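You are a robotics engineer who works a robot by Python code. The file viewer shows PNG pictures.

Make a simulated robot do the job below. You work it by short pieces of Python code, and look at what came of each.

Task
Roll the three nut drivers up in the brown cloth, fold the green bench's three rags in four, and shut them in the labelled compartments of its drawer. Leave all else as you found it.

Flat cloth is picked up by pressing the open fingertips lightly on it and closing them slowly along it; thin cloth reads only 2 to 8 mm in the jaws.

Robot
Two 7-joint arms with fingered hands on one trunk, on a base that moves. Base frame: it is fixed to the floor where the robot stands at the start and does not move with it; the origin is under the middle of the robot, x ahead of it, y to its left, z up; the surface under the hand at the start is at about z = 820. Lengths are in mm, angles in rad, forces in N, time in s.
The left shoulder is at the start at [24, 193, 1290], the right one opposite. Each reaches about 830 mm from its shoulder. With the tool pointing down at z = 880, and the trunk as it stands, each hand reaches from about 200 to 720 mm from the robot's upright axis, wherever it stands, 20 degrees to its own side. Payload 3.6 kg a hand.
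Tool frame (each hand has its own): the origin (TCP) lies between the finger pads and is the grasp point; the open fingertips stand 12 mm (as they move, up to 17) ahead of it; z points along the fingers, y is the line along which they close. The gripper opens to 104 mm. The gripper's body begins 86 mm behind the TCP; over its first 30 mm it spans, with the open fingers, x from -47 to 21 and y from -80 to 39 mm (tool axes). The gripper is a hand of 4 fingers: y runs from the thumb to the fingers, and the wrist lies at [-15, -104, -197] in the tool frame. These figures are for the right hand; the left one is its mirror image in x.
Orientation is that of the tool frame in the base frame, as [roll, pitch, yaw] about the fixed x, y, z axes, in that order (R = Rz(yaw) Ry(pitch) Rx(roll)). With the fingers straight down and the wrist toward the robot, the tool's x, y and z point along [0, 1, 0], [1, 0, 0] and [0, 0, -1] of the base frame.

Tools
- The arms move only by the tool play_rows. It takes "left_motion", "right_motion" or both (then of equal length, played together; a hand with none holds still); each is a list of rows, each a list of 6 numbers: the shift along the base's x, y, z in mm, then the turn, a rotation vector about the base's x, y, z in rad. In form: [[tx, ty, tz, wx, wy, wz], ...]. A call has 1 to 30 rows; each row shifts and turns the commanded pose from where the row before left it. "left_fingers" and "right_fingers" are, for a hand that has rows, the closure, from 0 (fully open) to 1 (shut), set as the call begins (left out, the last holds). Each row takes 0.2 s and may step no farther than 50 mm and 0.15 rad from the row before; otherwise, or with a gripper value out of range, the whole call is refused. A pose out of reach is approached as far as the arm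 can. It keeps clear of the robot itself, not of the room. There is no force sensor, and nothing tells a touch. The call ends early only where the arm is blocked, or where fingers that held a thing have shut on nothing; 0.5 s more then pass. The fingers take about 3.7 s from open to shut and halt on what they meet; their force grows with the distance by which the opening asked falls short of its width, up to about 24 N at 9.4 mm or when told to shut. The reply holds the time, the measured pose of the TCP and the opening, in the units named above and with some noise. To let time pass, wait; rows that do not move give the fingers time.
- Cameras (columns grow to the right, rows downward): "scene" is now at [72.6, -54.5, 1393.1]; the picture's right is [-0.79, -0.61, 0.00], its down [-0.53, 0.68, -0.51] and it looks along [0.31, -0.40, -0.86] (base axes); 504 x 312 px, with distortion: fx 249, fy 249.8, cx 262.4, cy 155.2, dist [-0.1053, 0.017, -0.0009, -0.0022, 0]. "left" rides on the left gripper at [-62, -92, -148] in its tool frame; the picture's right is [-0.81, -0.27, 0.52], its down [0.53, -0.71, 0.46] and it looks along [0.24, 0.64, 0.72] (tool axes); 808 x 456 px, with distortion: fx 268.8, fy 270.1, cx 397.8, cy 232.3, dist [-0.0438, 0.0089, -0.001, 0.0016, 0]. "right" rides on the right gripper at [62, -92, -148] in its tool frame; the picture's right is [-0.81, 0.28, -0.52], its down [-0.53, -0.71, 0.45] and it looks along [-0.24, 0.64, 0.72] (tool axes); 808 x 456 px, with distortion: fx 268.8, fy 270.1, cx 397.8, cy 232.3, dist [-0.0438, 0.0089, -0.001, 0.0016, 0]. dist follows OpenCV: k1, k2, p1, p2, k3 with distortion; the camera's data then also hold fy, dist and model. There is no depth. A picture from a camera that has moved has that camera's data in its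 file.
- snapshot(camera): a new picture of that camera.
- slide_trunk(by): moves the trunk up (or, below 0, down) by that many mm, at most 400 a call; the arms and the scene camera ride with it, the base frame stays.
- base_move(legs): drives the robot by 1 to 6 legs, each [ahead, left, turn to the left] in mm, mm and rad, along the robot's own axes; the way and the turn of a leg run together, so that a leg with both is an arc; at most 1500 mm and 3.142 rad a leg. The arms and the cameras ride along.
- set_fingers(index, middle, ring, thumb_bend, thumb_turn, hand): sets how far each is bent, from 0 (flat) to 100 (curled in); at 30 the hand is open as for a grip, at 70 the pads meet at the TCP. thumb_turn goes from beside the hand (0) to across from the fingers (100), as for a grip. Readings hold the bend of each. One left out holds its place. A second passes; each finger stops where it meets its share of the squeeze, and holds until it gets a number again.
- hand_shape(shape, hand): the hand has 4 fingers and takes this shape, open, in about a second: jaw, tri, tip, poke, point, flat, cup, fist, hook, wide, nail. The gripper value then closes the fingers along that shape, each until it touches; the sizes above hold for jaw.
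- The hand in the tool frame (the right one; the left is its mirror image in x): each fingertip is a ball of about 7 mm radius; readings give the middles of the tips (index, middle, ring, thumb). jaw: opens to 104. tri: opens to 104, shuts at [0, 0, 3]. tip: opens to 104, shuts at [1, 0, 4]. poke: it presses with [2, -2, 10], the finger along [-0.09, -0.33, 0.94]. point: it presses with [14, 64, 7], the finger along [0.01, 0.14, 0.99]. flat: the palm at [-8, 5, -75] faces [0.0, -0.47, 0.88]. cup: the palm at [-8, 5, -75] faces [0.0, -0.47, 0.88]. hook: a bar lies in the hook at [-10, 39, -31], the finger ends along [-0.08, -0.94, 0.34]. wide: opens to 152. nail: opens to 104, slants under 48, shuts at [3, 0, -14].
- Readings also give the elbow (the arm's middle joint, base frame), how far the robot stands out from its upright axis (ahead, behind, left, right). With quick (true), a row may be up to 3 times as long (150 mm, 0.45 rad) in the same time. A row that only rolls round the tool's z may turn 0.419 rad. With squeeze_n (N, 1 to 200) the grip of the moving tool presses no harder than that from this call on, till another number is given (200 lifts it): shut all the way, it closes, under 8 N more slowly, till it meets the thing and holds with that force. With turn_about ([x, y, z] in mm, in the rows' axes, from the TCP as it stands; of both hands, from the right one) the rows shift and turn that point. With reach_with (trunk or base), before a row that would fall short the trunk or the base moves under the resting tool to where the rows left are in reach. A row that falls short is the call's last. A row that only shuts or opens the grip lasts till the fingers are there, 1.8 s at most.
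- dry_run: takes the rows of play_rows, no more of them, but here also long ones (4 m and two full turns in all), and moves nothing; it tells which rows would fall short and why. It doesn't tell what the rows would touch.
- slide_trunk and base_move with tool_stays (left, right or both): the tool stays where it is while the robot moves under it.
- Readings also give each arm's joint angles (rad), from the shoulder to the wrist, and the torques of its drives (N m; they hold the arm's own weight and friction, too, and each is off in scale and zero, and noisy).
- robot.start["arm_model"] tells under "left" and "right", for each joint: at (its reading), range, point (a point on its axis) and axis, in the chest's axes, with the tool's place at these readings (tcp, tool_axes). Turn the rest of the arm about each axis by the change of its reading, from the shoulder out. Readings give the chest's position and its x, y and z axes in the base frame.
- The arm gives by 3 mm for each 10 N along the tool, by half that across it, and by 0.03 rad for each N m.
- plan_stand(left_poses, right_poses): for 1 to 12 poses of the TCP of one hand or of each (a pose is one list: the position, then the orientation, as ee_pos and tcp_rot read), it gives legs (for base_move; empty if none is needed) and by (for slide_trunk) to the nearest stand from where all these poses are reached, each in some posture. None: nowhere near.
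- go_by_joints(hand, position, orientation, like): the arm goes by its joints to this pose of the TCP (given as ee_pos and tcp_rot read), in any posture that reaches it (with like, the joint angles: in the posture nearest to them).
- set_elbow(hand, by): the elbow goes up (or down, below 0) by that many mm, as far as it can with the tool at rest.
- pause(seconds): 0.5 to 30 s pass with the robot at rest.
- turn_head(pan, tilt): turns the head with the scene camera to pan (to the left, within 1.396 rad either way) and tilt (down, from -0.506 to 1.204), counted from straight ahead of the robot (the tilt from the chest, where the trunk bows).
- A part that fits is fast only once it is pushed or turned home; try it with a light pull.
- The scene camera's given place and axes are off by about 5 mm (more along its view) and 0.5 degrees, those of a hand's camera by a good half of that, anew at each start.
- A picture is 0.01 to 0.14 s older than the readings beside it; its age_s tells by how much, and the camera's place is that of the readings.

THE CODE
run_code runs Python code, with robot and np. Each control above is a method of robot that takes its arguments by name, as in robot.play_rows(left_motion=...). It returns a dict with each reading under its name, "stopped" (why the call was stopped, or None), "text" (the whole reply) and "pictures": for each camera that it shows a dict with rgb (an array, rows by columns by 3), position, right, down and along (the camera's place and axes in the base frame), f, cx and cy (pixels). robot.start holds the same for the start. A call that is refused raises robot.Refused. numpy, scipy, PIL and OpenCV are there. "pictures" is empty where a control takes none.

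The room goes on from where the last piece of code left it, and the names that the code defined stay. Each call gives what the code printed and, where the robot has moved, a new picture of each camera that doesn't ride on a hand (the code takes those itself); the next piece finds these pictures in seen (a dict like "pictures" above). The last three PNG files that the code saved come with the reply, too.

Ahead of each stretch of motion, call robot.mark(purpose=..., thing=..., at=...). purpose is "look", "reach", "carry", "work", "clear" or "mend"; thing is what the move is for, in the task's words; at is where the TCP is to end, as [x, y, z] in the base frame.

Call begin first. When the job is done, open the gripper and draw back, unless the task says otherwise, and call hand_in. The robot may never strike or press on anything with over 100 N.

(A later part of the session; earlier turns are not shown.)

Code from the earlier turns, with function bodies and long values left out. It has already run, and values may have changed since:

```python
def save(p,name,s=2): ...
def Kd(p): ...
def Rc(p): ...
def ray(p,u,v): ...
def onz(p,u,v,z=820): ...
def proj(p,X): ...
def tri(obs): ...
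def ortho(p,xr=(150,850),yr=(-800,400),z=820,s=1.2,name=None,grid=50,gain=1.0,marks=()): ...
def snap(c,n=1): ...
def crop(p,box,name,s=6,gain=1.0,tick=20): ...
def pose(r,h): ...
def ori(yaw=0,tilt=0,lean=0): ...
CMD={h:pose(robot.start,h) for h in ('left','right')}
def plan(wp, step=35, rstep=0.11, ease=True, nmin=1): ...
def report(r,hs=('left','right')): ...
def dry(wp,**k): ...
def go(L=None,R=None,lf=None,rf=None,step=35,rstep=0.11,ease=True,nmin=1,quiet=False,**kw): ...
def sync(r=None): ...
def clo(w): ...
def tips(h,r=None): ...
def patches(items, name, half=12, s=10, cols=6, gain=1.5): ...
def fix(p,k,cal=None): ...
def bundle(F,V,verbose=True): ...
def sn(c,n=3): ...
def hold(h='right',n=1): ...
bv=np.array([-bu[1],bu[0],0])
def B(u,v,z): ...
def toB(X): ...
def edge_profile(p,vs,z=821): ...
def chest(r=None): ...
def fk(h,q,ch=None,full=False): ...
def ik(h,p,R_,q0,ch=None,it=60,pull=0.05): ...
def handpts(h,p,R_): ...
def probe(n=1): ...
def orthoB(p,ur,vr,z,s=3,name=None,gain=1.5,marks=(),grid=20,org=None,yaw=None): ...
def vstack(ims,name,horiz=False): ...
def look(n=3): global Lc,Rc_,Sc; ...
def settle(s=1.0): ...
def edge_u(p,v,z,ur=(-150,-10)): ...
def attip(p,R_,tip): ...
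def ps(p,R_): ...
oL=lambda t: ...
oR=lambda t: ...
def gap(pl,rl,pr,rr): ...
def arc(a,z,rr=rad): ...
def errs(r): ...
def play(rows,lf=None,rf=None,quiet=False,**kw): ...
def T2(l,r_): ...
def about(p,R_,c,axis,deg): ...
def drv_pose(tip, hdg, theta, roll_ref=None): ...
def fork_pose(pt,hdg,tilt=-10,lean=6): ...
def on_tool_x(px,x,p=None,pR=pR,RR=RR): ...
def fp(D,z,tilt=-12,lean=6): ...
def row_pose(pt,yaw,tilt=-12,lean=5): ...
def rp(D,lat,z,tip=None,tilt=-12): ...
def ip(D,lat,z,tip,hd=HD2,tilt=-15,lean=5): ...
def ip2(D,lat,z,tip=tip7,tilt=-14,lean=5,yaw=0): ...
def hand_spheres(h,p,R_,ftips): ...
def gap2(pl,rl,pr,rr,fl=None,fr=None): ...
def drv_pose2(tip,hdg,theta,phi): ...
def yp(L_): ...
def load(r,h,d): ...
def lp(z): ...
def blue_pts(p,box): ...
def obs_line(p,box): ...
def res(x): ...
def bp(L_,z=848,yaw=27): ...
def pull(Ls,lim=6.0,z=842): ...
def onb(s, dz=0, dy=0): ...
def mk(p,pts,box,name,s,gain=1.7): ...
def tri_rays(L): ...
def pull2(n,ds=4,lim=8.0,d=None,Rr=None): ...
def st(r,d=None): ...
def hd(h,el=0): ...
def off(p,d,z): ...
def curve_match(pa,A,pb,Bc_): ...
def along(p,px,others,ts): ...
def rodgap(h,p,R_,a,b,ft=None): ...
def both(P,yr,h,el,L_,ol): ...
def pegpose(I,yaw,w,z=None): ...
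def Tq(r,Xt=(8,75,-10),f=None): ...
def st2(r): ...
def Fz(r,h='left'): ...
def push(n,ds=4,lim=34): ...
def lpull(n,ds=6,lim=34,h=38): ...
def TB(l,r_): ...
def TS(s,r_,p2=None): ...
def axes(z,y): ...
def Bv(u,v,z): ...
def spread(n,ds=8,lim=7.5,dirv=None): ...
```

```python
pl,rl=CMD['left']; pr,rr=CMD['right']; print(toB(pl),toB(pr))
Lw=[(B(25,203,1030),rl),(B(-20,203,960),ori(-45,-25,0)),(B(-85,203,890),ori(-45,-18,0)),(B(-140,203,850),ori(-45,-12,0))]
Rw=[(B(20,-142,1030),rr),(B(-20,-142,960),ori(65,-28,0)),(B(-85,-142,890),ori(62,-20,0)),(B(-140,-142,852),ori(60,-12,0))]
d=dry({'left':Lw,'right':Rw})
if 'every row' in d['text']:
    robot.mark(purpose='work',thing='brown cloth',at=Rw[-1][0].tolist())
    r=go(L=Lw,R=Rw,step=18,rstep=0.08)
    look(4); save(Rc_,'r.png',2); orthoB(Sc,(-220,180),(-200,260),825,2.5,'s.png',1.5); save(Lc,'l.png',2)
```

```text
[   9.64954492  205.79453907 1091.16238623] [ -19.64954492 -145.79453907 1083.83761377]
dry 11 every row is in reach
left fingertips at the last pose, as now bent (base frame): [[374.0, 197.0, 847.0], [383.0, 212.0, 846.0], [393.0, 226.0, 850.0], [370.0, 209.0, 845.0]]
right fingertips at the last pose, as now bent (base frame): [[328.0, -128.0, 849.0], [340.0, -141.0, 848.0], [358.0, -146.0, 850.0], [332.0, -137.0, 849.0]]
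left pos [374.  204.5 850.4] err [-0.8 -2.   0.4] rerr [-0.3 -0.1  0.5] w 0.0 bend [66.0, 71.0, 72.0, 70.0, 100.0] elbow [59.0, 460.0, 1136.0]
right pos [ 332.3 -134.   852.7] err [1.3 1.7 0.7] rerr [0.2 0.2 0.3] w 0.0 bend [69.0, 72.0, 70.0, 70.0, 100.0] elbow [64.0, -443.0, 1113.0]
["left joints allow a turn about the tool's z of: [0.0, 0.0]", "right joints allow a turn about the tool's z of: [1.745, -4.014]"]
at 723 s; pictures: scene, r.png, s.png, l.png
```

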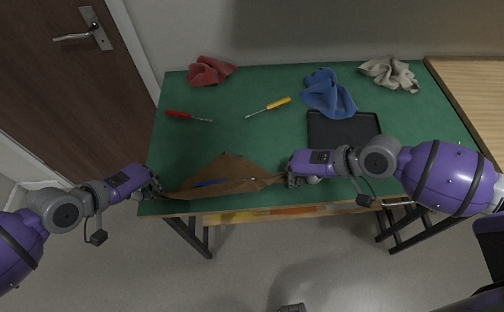

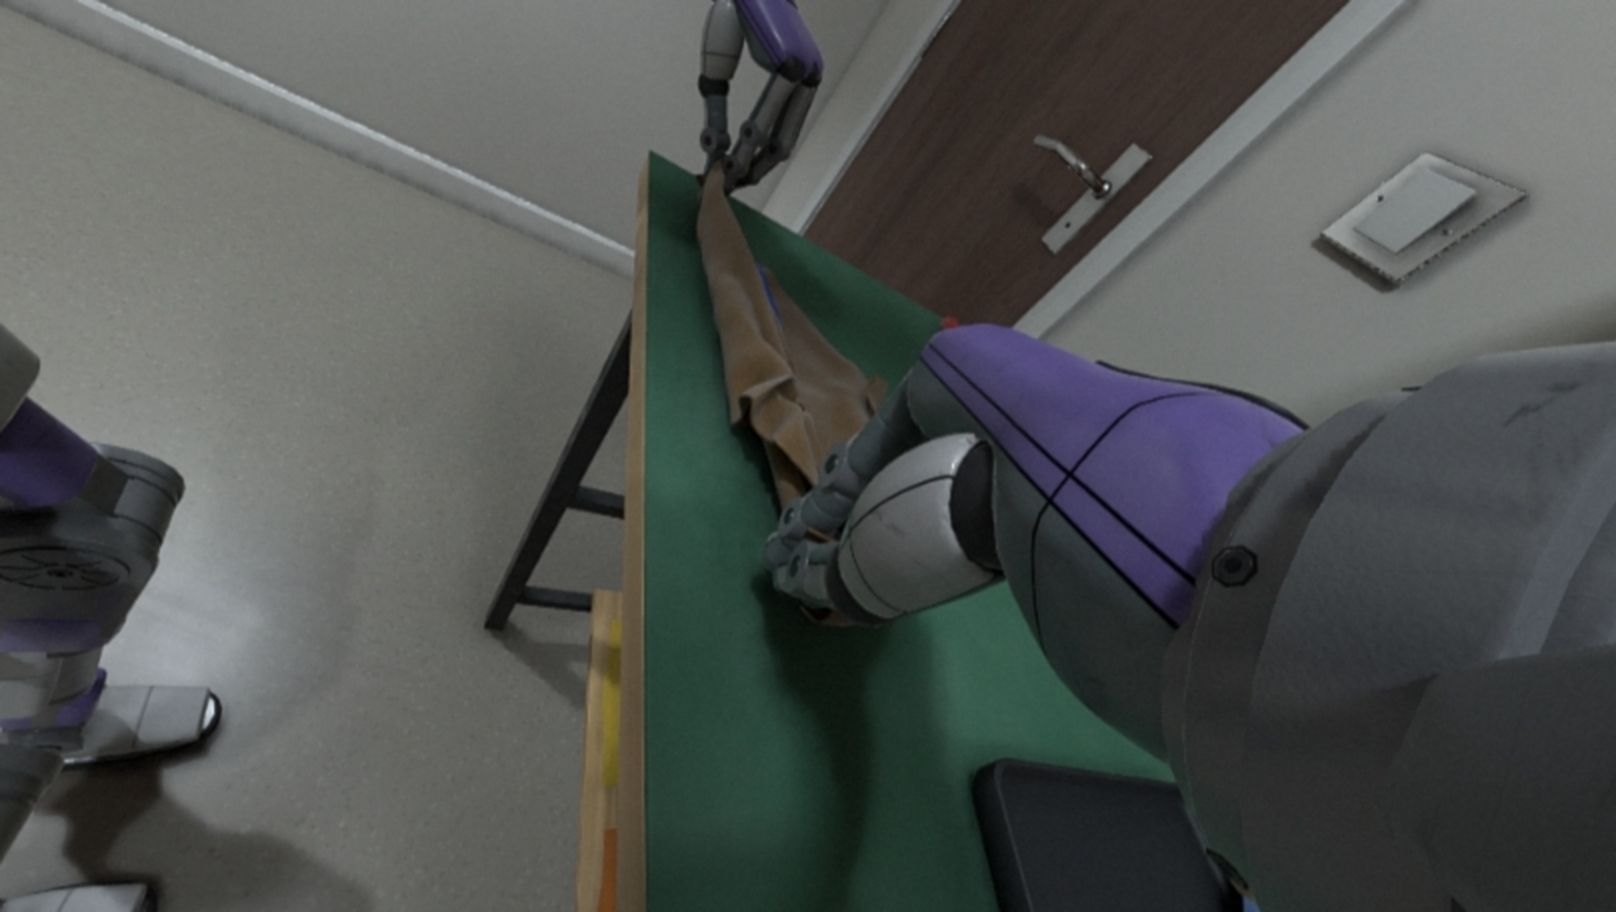

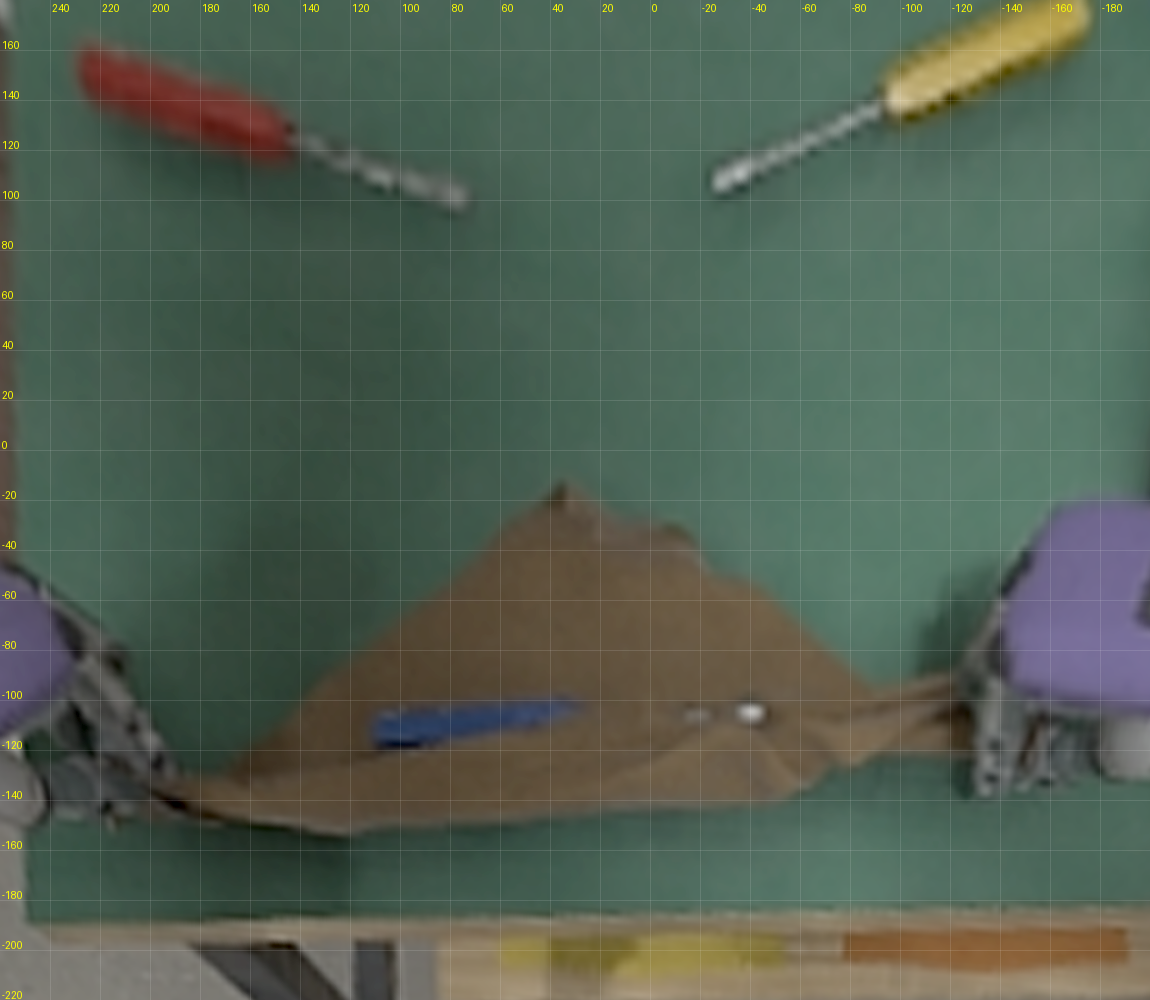

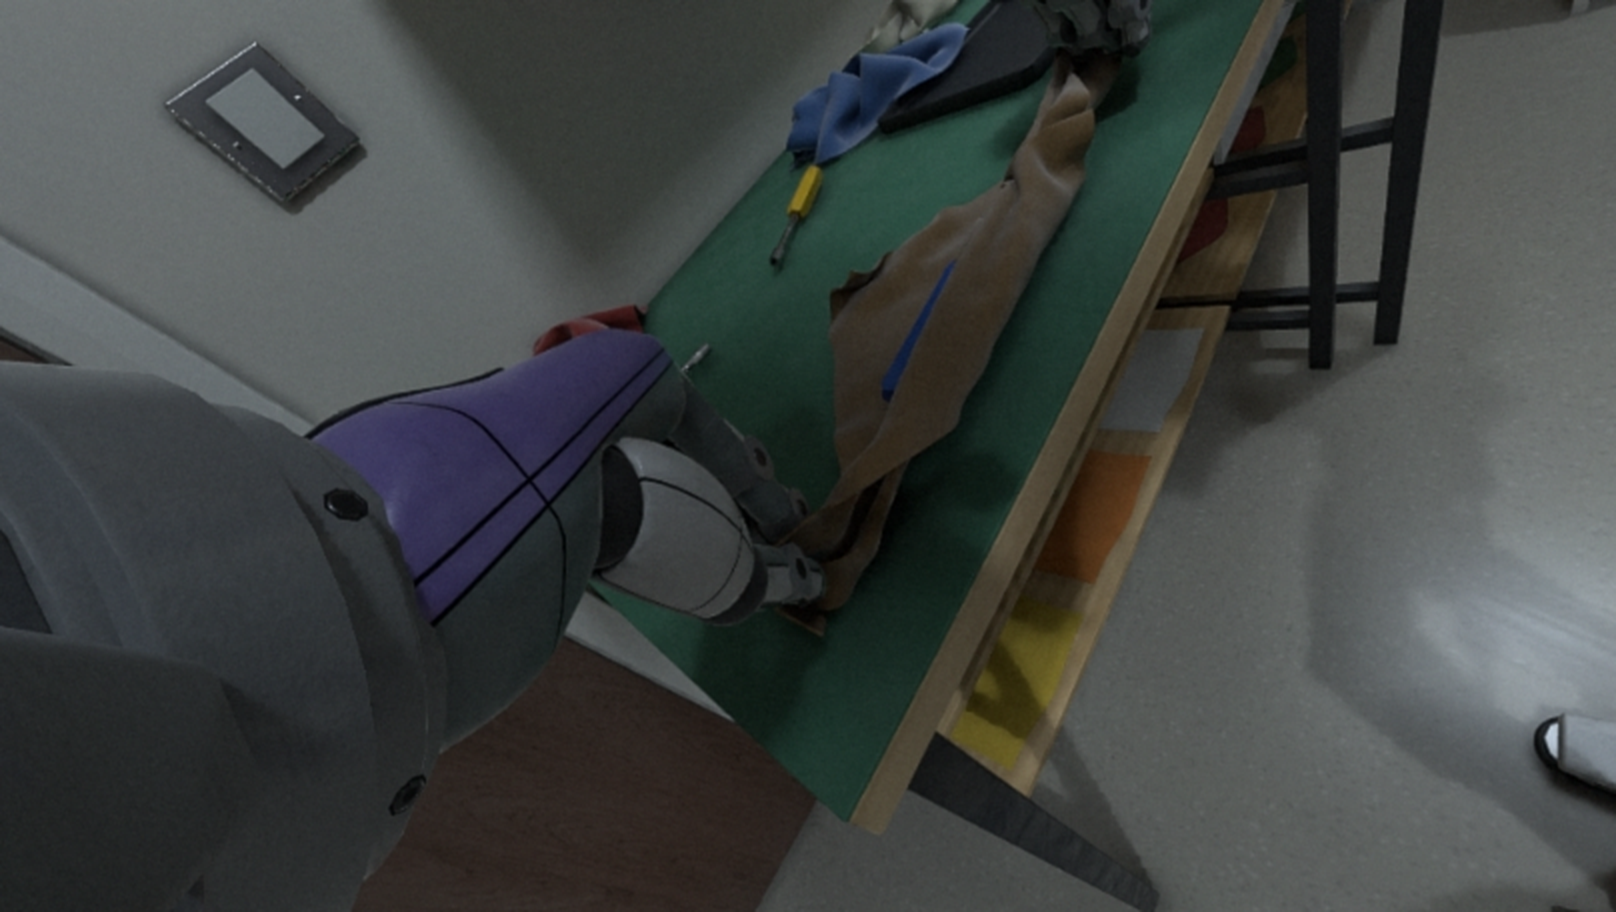

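```python
pl,rl=CMD['left']
robot.mark(purpose='reach',thing='far corner of the brown cloth',at=B(-36,30,834).tolist())
r=go(L=[(pl-14*bv,rl)],step=8,lf=clo(72),quiet=True,nmin=4)
r=go(L=[(pl-14*bv+[0,0,30],rl),(B(-90,130,915),ori(-62,-6,0)),(B(-40,50,895),ori(-82,0,0))],step=30)
look(4); crop(Lc,(300,150,650,420),'l.png',4,1.8); crop(Rc_,(280,80,520,330),'r.png',4,1.8); orthoB(Lc,(-180,60),(-120,160),825,4,'s.png',1.8)
```

```text
left pos [454.1  42.3 894.4] err [-0.5  0.2 -0.6] rerr [ 0.  -0.1  0.1] w 72.2 bend [43.0, 42.0, 42.0, 42.0, 99.0] elbow [223.0, 322.0, 1110.0]
["left joints allow a turn about the tool's z of: [1.396, -2.967]"]
at 727 s; pictures: scene, l.png, r.png, s.png
```

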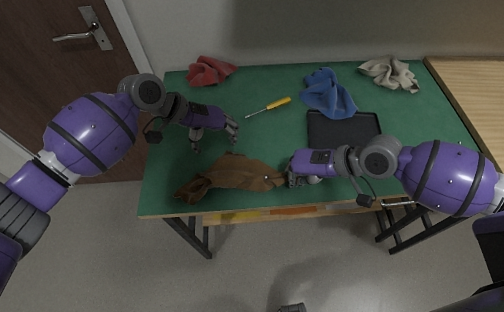

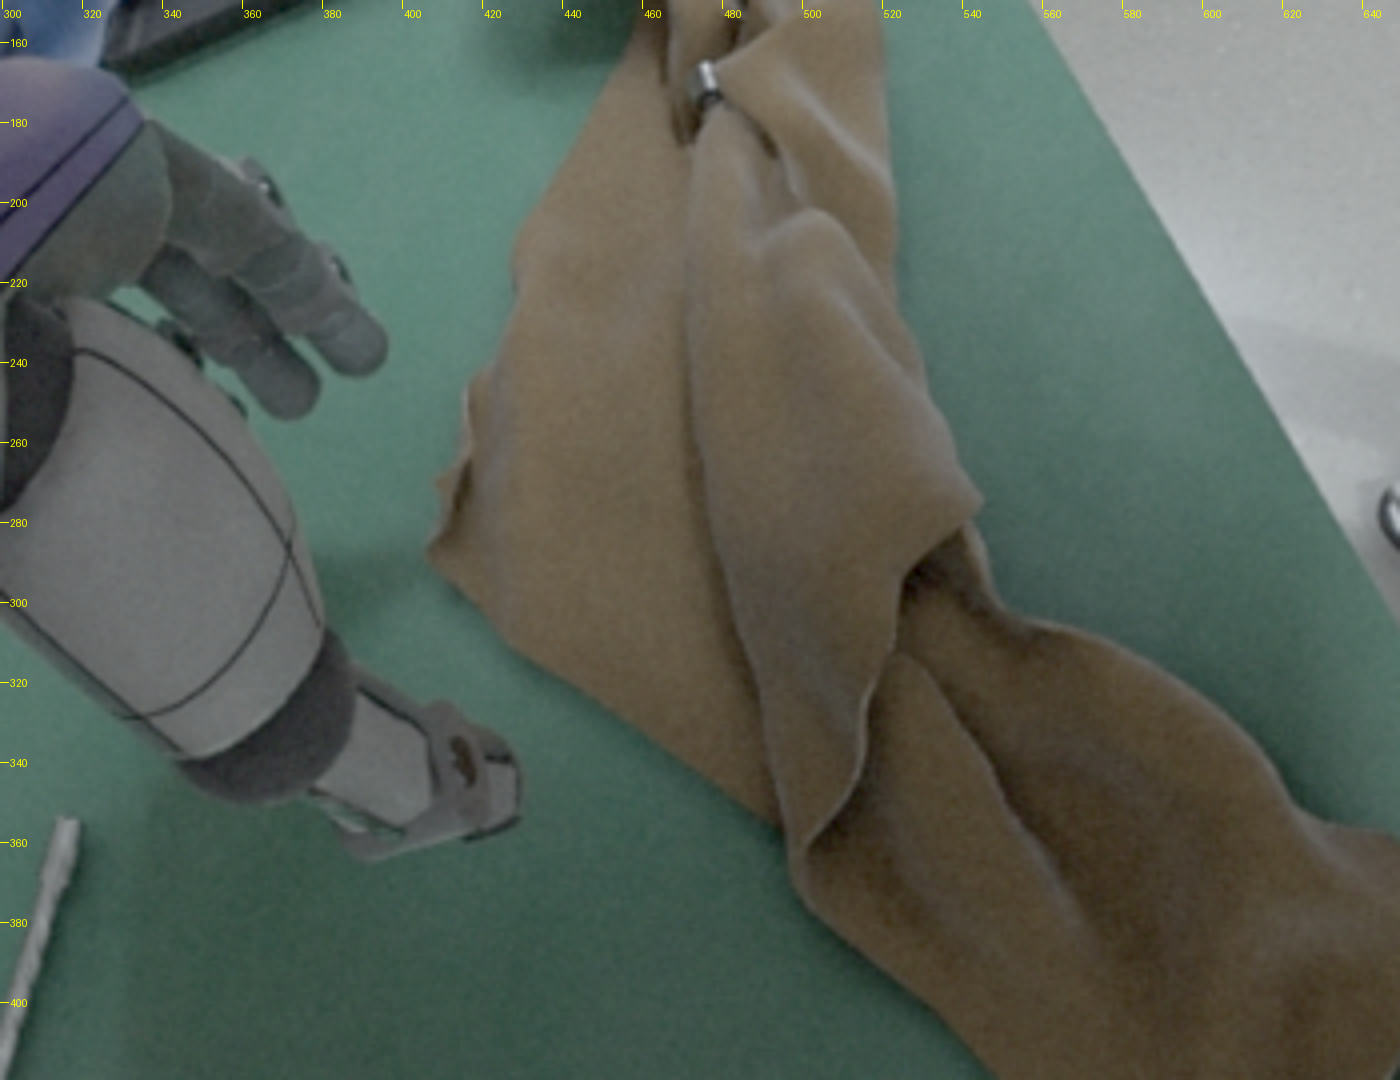

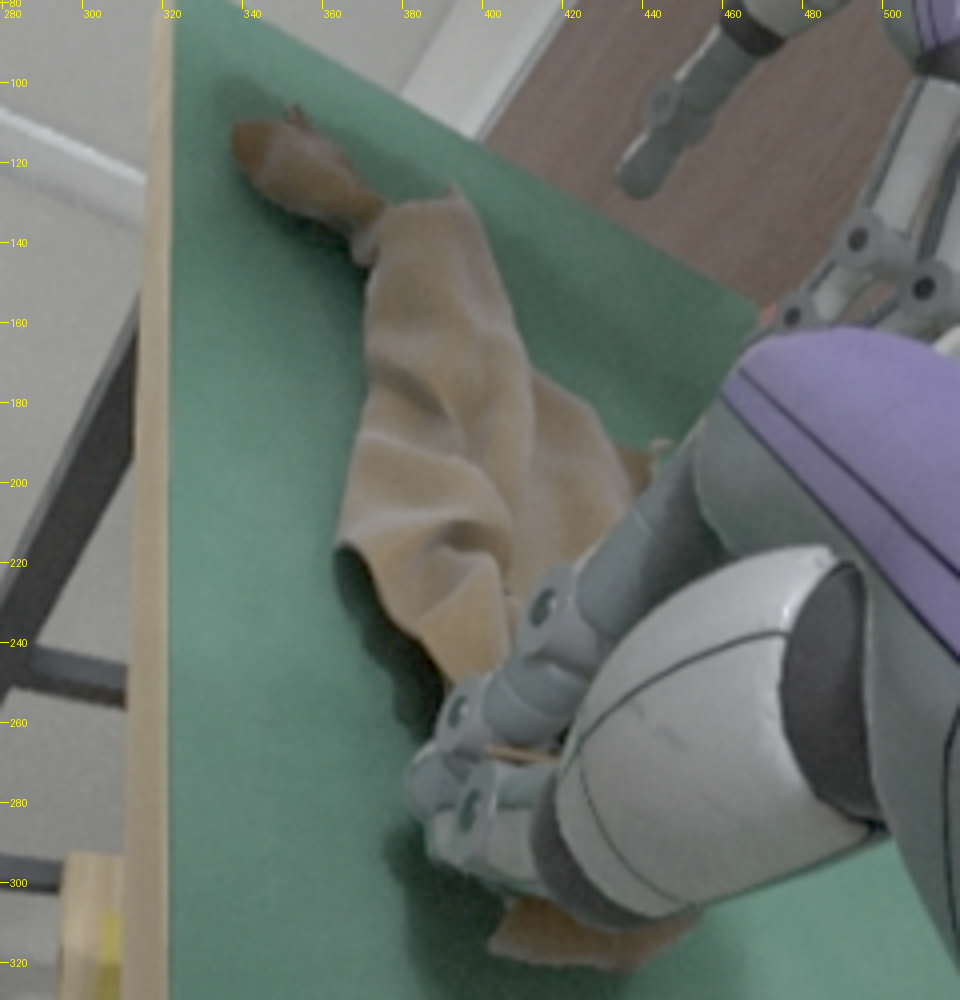

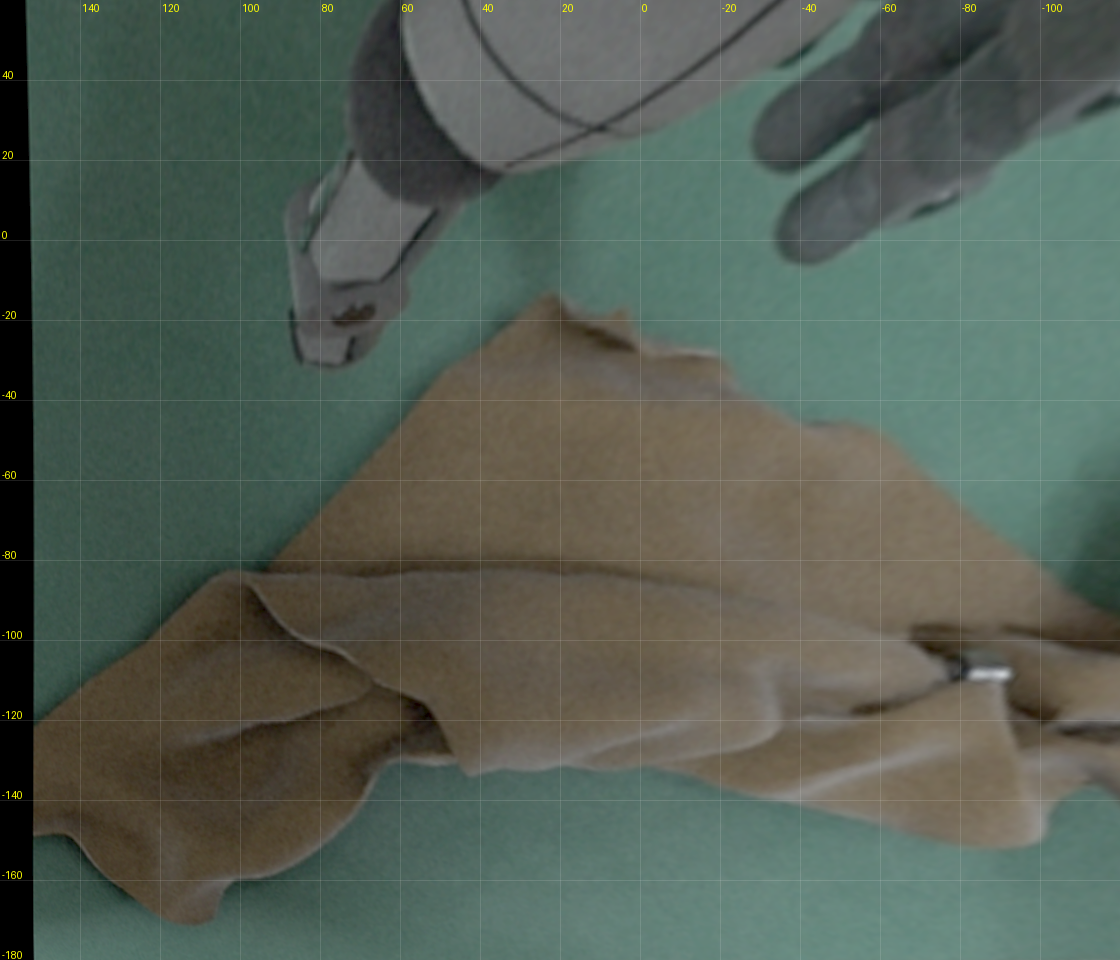

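```python
K=B(-38,19,833); RK=ori(-92,0,0)
print(gap2(K,RK,*CMD['right']))
r=go(L=[(K+[0,0,20],RK),(K,RK)],step=[25,10],lf=clo(76),quiet=True)
r=play(hold('left',1),lf=1.0,squeeze_n=200,quiet=True); r=play(hold('left',5),quiet=True); print(r['left_bend'])
robot.mark(purpose='work',thing='brown cloth',at=B(-38,30,890).tolist())
r=go(L=[(B(-42,25,885),ori(-88,-3,0))],step=18)
look(3); crop(Lc,(300,100,700,456),'l.png',3,1.8); crop(Rc_,(280,60,540,330),'r.png',4,1.8)
```

```text
(np.float64(114.9), 2, 12)
[69.0, 70.0, 71.0, 70.0, 100.0]
left pos [448.6  17.1 884.8] err [-0.8 -0.4 -0.2] rerr [-0.1 -0.4  0.3] w 0.0 bend [69.0, 70.0, 71.0, 70.0, 100.0] elbow [227.0, 305.0, 1102.0]
["left joints allow a turn about the tool's z of: [1.222, -2.967]"]
at 736 s; pictures: scene, l.png, r.png
```

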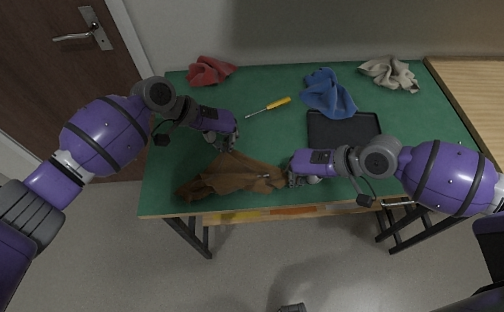

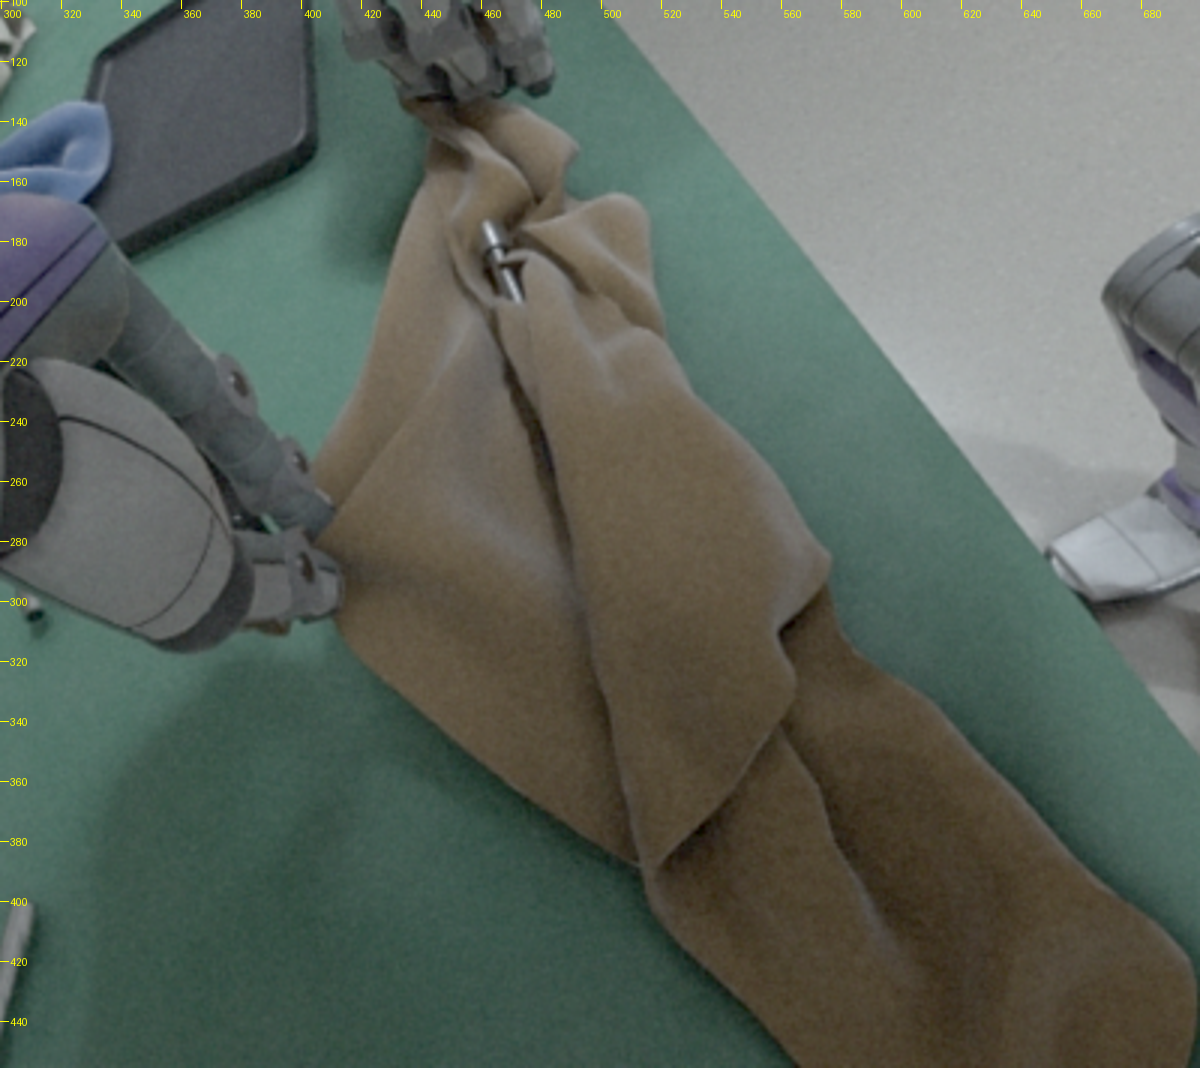

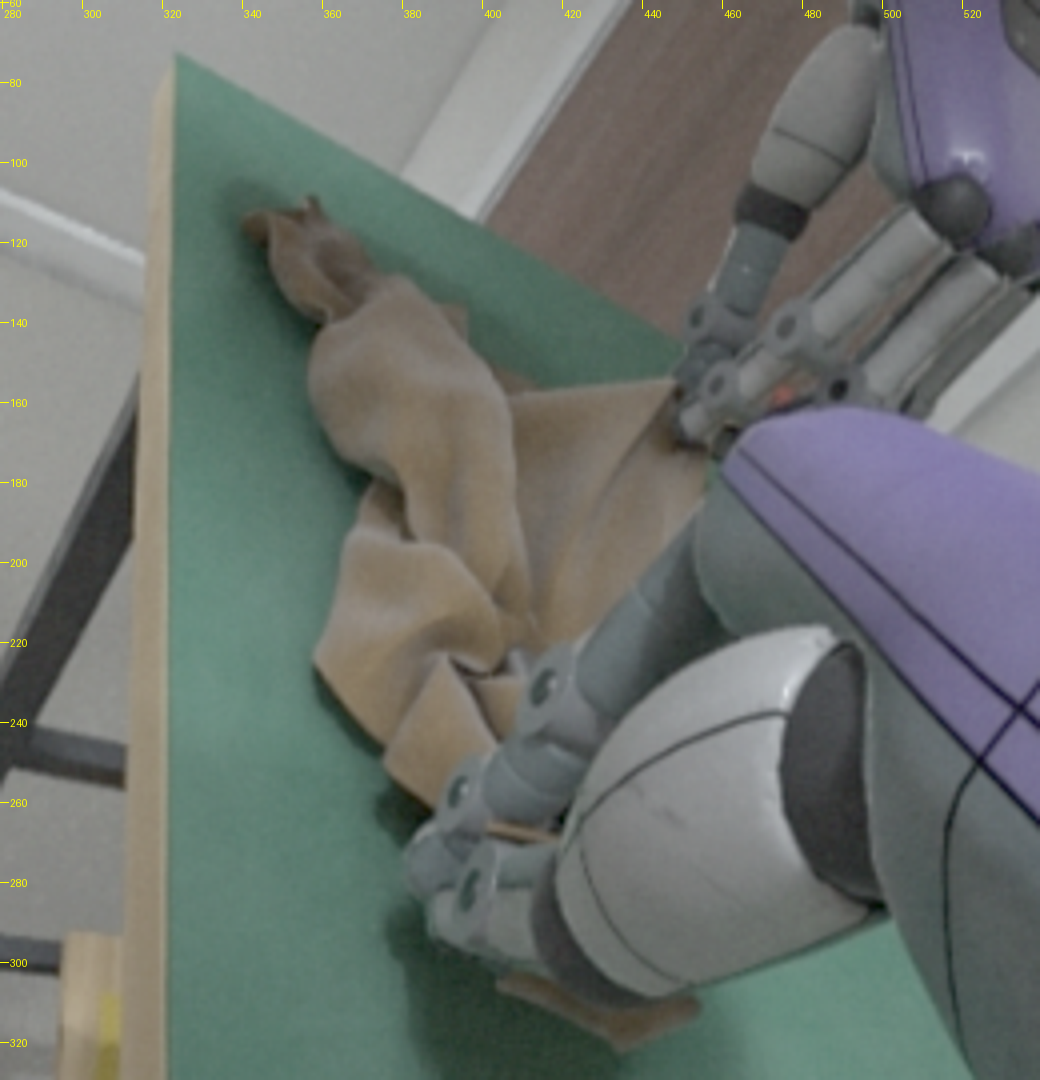

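```python
Lw=[(B(-35,70,990),ori(-68,-18,0)),(B(-15,110,1125),ori(-50,-35,0))]
Rw=[(B(-85,-135,980),ori(55,-22,0)),(B(-15,-115,1125),ori(48,-35,0))]
print(np.linalg.norm(CMD['left'][0]-CMD['right'][0]),[ (round(np.linalg.norm(a[0]-b[0])),gap2(a[0],a[1],b[0],b[1])) for a,b in zip(Lw,Rw)])
d=dry({'left':Lw,'right':Rw})
if 'every row' in d['text']:
    robot.mark(purpose='work',thing='brown cloth',at=Rw[-1][0].tolist())
    r=go(L=Lw,R=Rw,step=18,rstep=0.08)
    robot.pause(seconds=1)
    look(2); save(Rc_,'r.png',2); crop(Sc,(120,0,380,200),'s.png',5,1.6); save(Lc,'l.png',2)
```

```text
196.42301290836573 [(211, (np.float64(172.2), 1, 1)), (225, (np.float64(192.1), 1, 1))]
dry 10 every row is in reach
left fingertips at the last pose, as now bent (base frame): [[485.0, 89.0, 1124.0], [498.0, 100.0, 1123.0], [508.0, 117.0, 1125.0], [482.0, 102.0, 1117.0]]
right fingertips at the last pose, as now bent (base frame): [[458.0, -116.0, 1123.0], [467.0, -130.0, 1121.0], [478.0, -145.0, 1124.0], [459.0, -125.0, 1122.0]]
left pos [ 486.1   99.1 1124.8] err [-0.9  0.7 -0.2] rerr [ 0.4 -0.2  0.3] w 0.0 bend [67.0, 70.0, 71.0, 70.0, 100.0] elbow [148.0, 428.0, 1144.0]
right pos [ 459.1 -125.2 1124.8] err [ 0.7 -0.4 -0.2] rerr [-0.   0.3  0.1] w 0.0 bend [69.0, 72.0, 73.0, 70.0, 100.0] elbow [114.0, -453.0, 1157.0]
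["left joints allow a turn about the tool's z of: [3.142, -1.745]", "right joints allow a turn about the tool's z of: [1.745, -3.142]"]
at 747 s; pictures: scene, r.png, s.png, l.png
```

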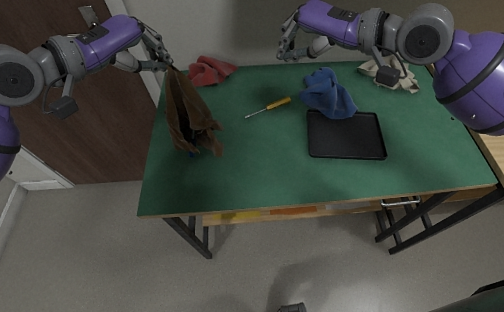

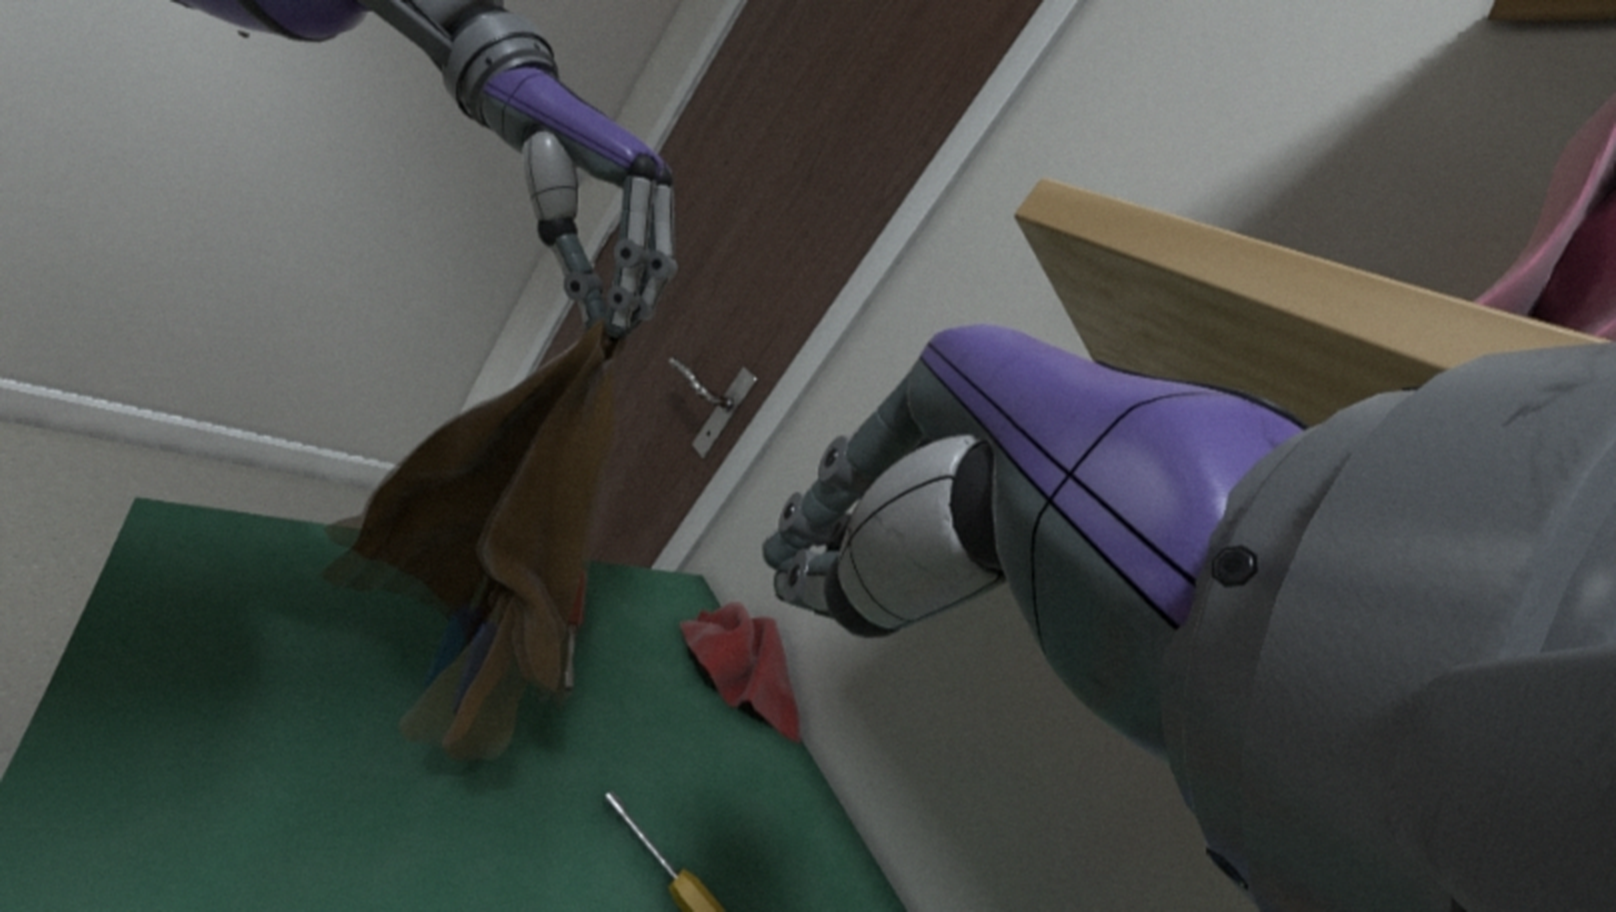

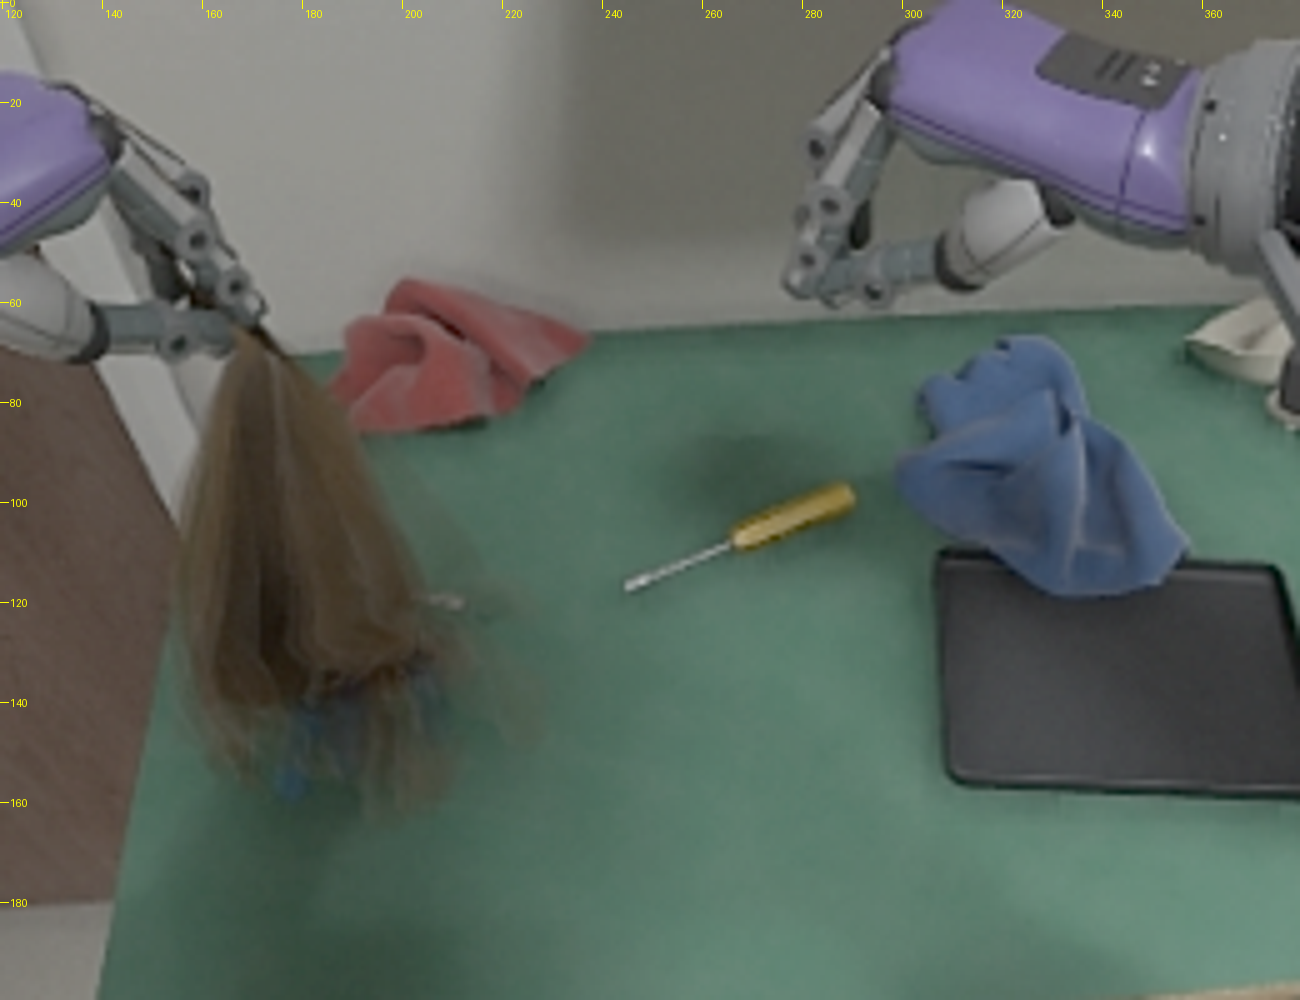

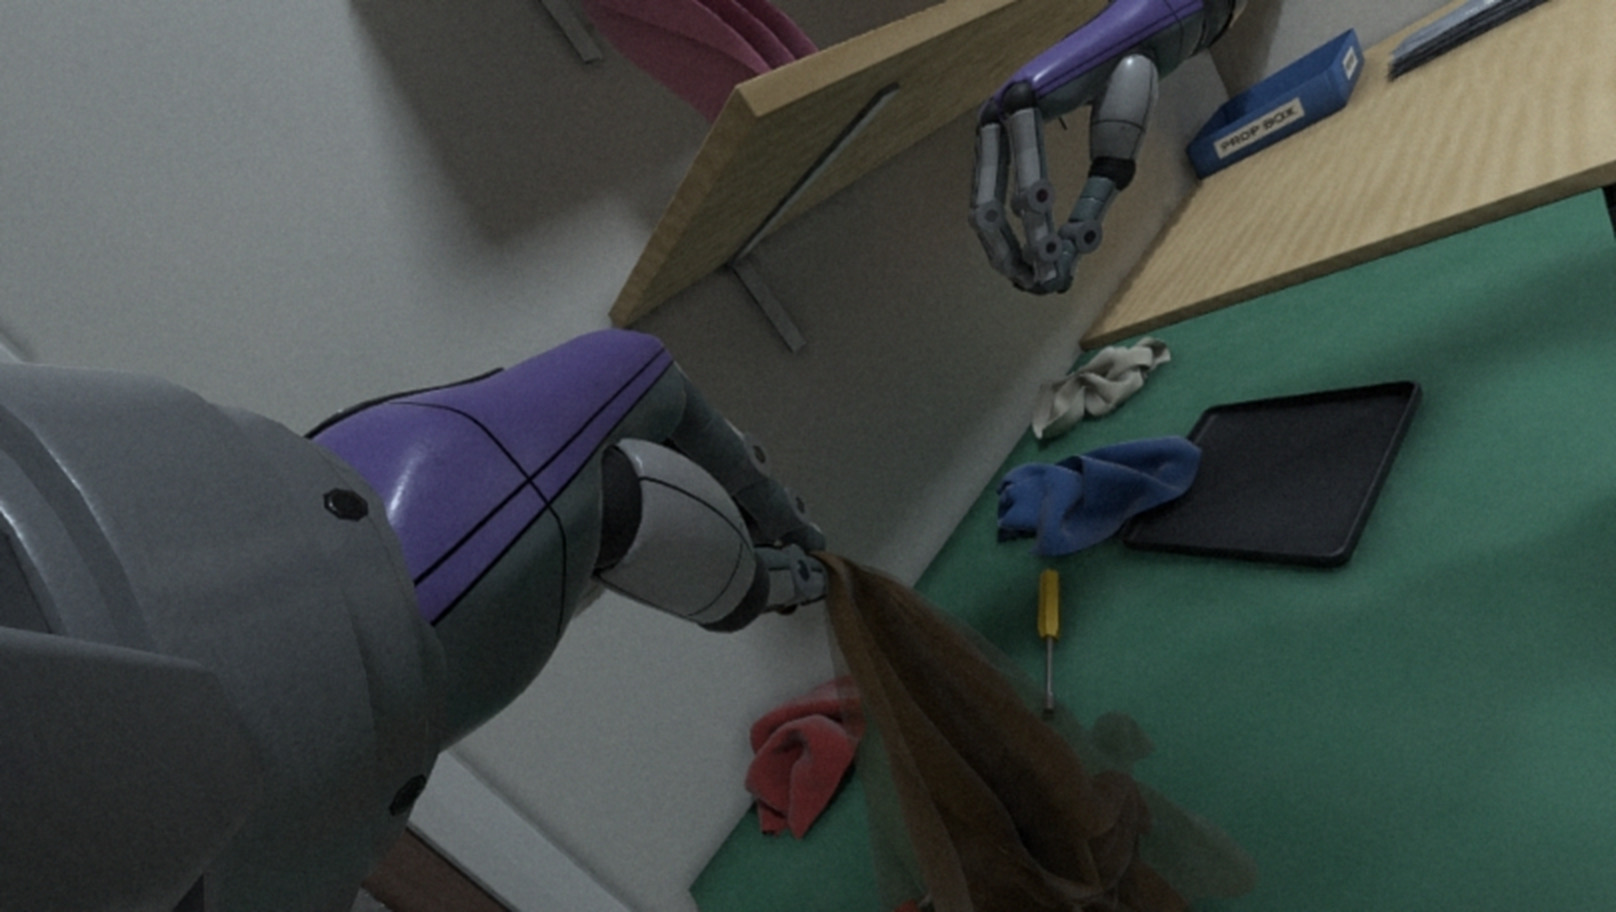

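```python
robot.mark(purpose='mend',thing='brown cloth',at=B(-15,90,1105).tolist())
Lw=[(B(-15,95,1105),ori(-50,-35,0))]
Rw=[(B(-35,-150,1000),ori(55,-35,0))]
r=go(L=Lw,R=Rw,step=22,rf=clo(70))
robot.pause(seconds=2)
look(3); crop(Rc_,(150,0,520,330),'r.png',3,1.9); crop(Sc,(120,20,280,190),'s.png',6,1.6); crop(Lc,(380,250,660,456),'l.png',4,1.9)
```

```text
left pos [ 484.8   83.3 1104.9] err [-0.3 -0.2 -0.1] rerr [ 0.3 -0.3  0.3] w 0.0 bend [67.0, 70.0, 71.0, 70.0, 100.0] elbow [150.0, 419.0, 1131.0]
right pos [ 435.6 -157.5 1000.7] err [ 1.5 -0.6  0.7] rerr [-0.1  0.4  0.1] w 69.2 bend [43.0, 43.0, 43.0, 44.0, 99.0] elbow [70.0, -446.0, 1118.0]
["left joints allow a turn about the tool's z of: [3.142, -1.92]", "right joints allow a turn about the tool's z of: [0.175, -2.793]"]
at 752 s; pictures: scene, r.png, s.png, l.png
```

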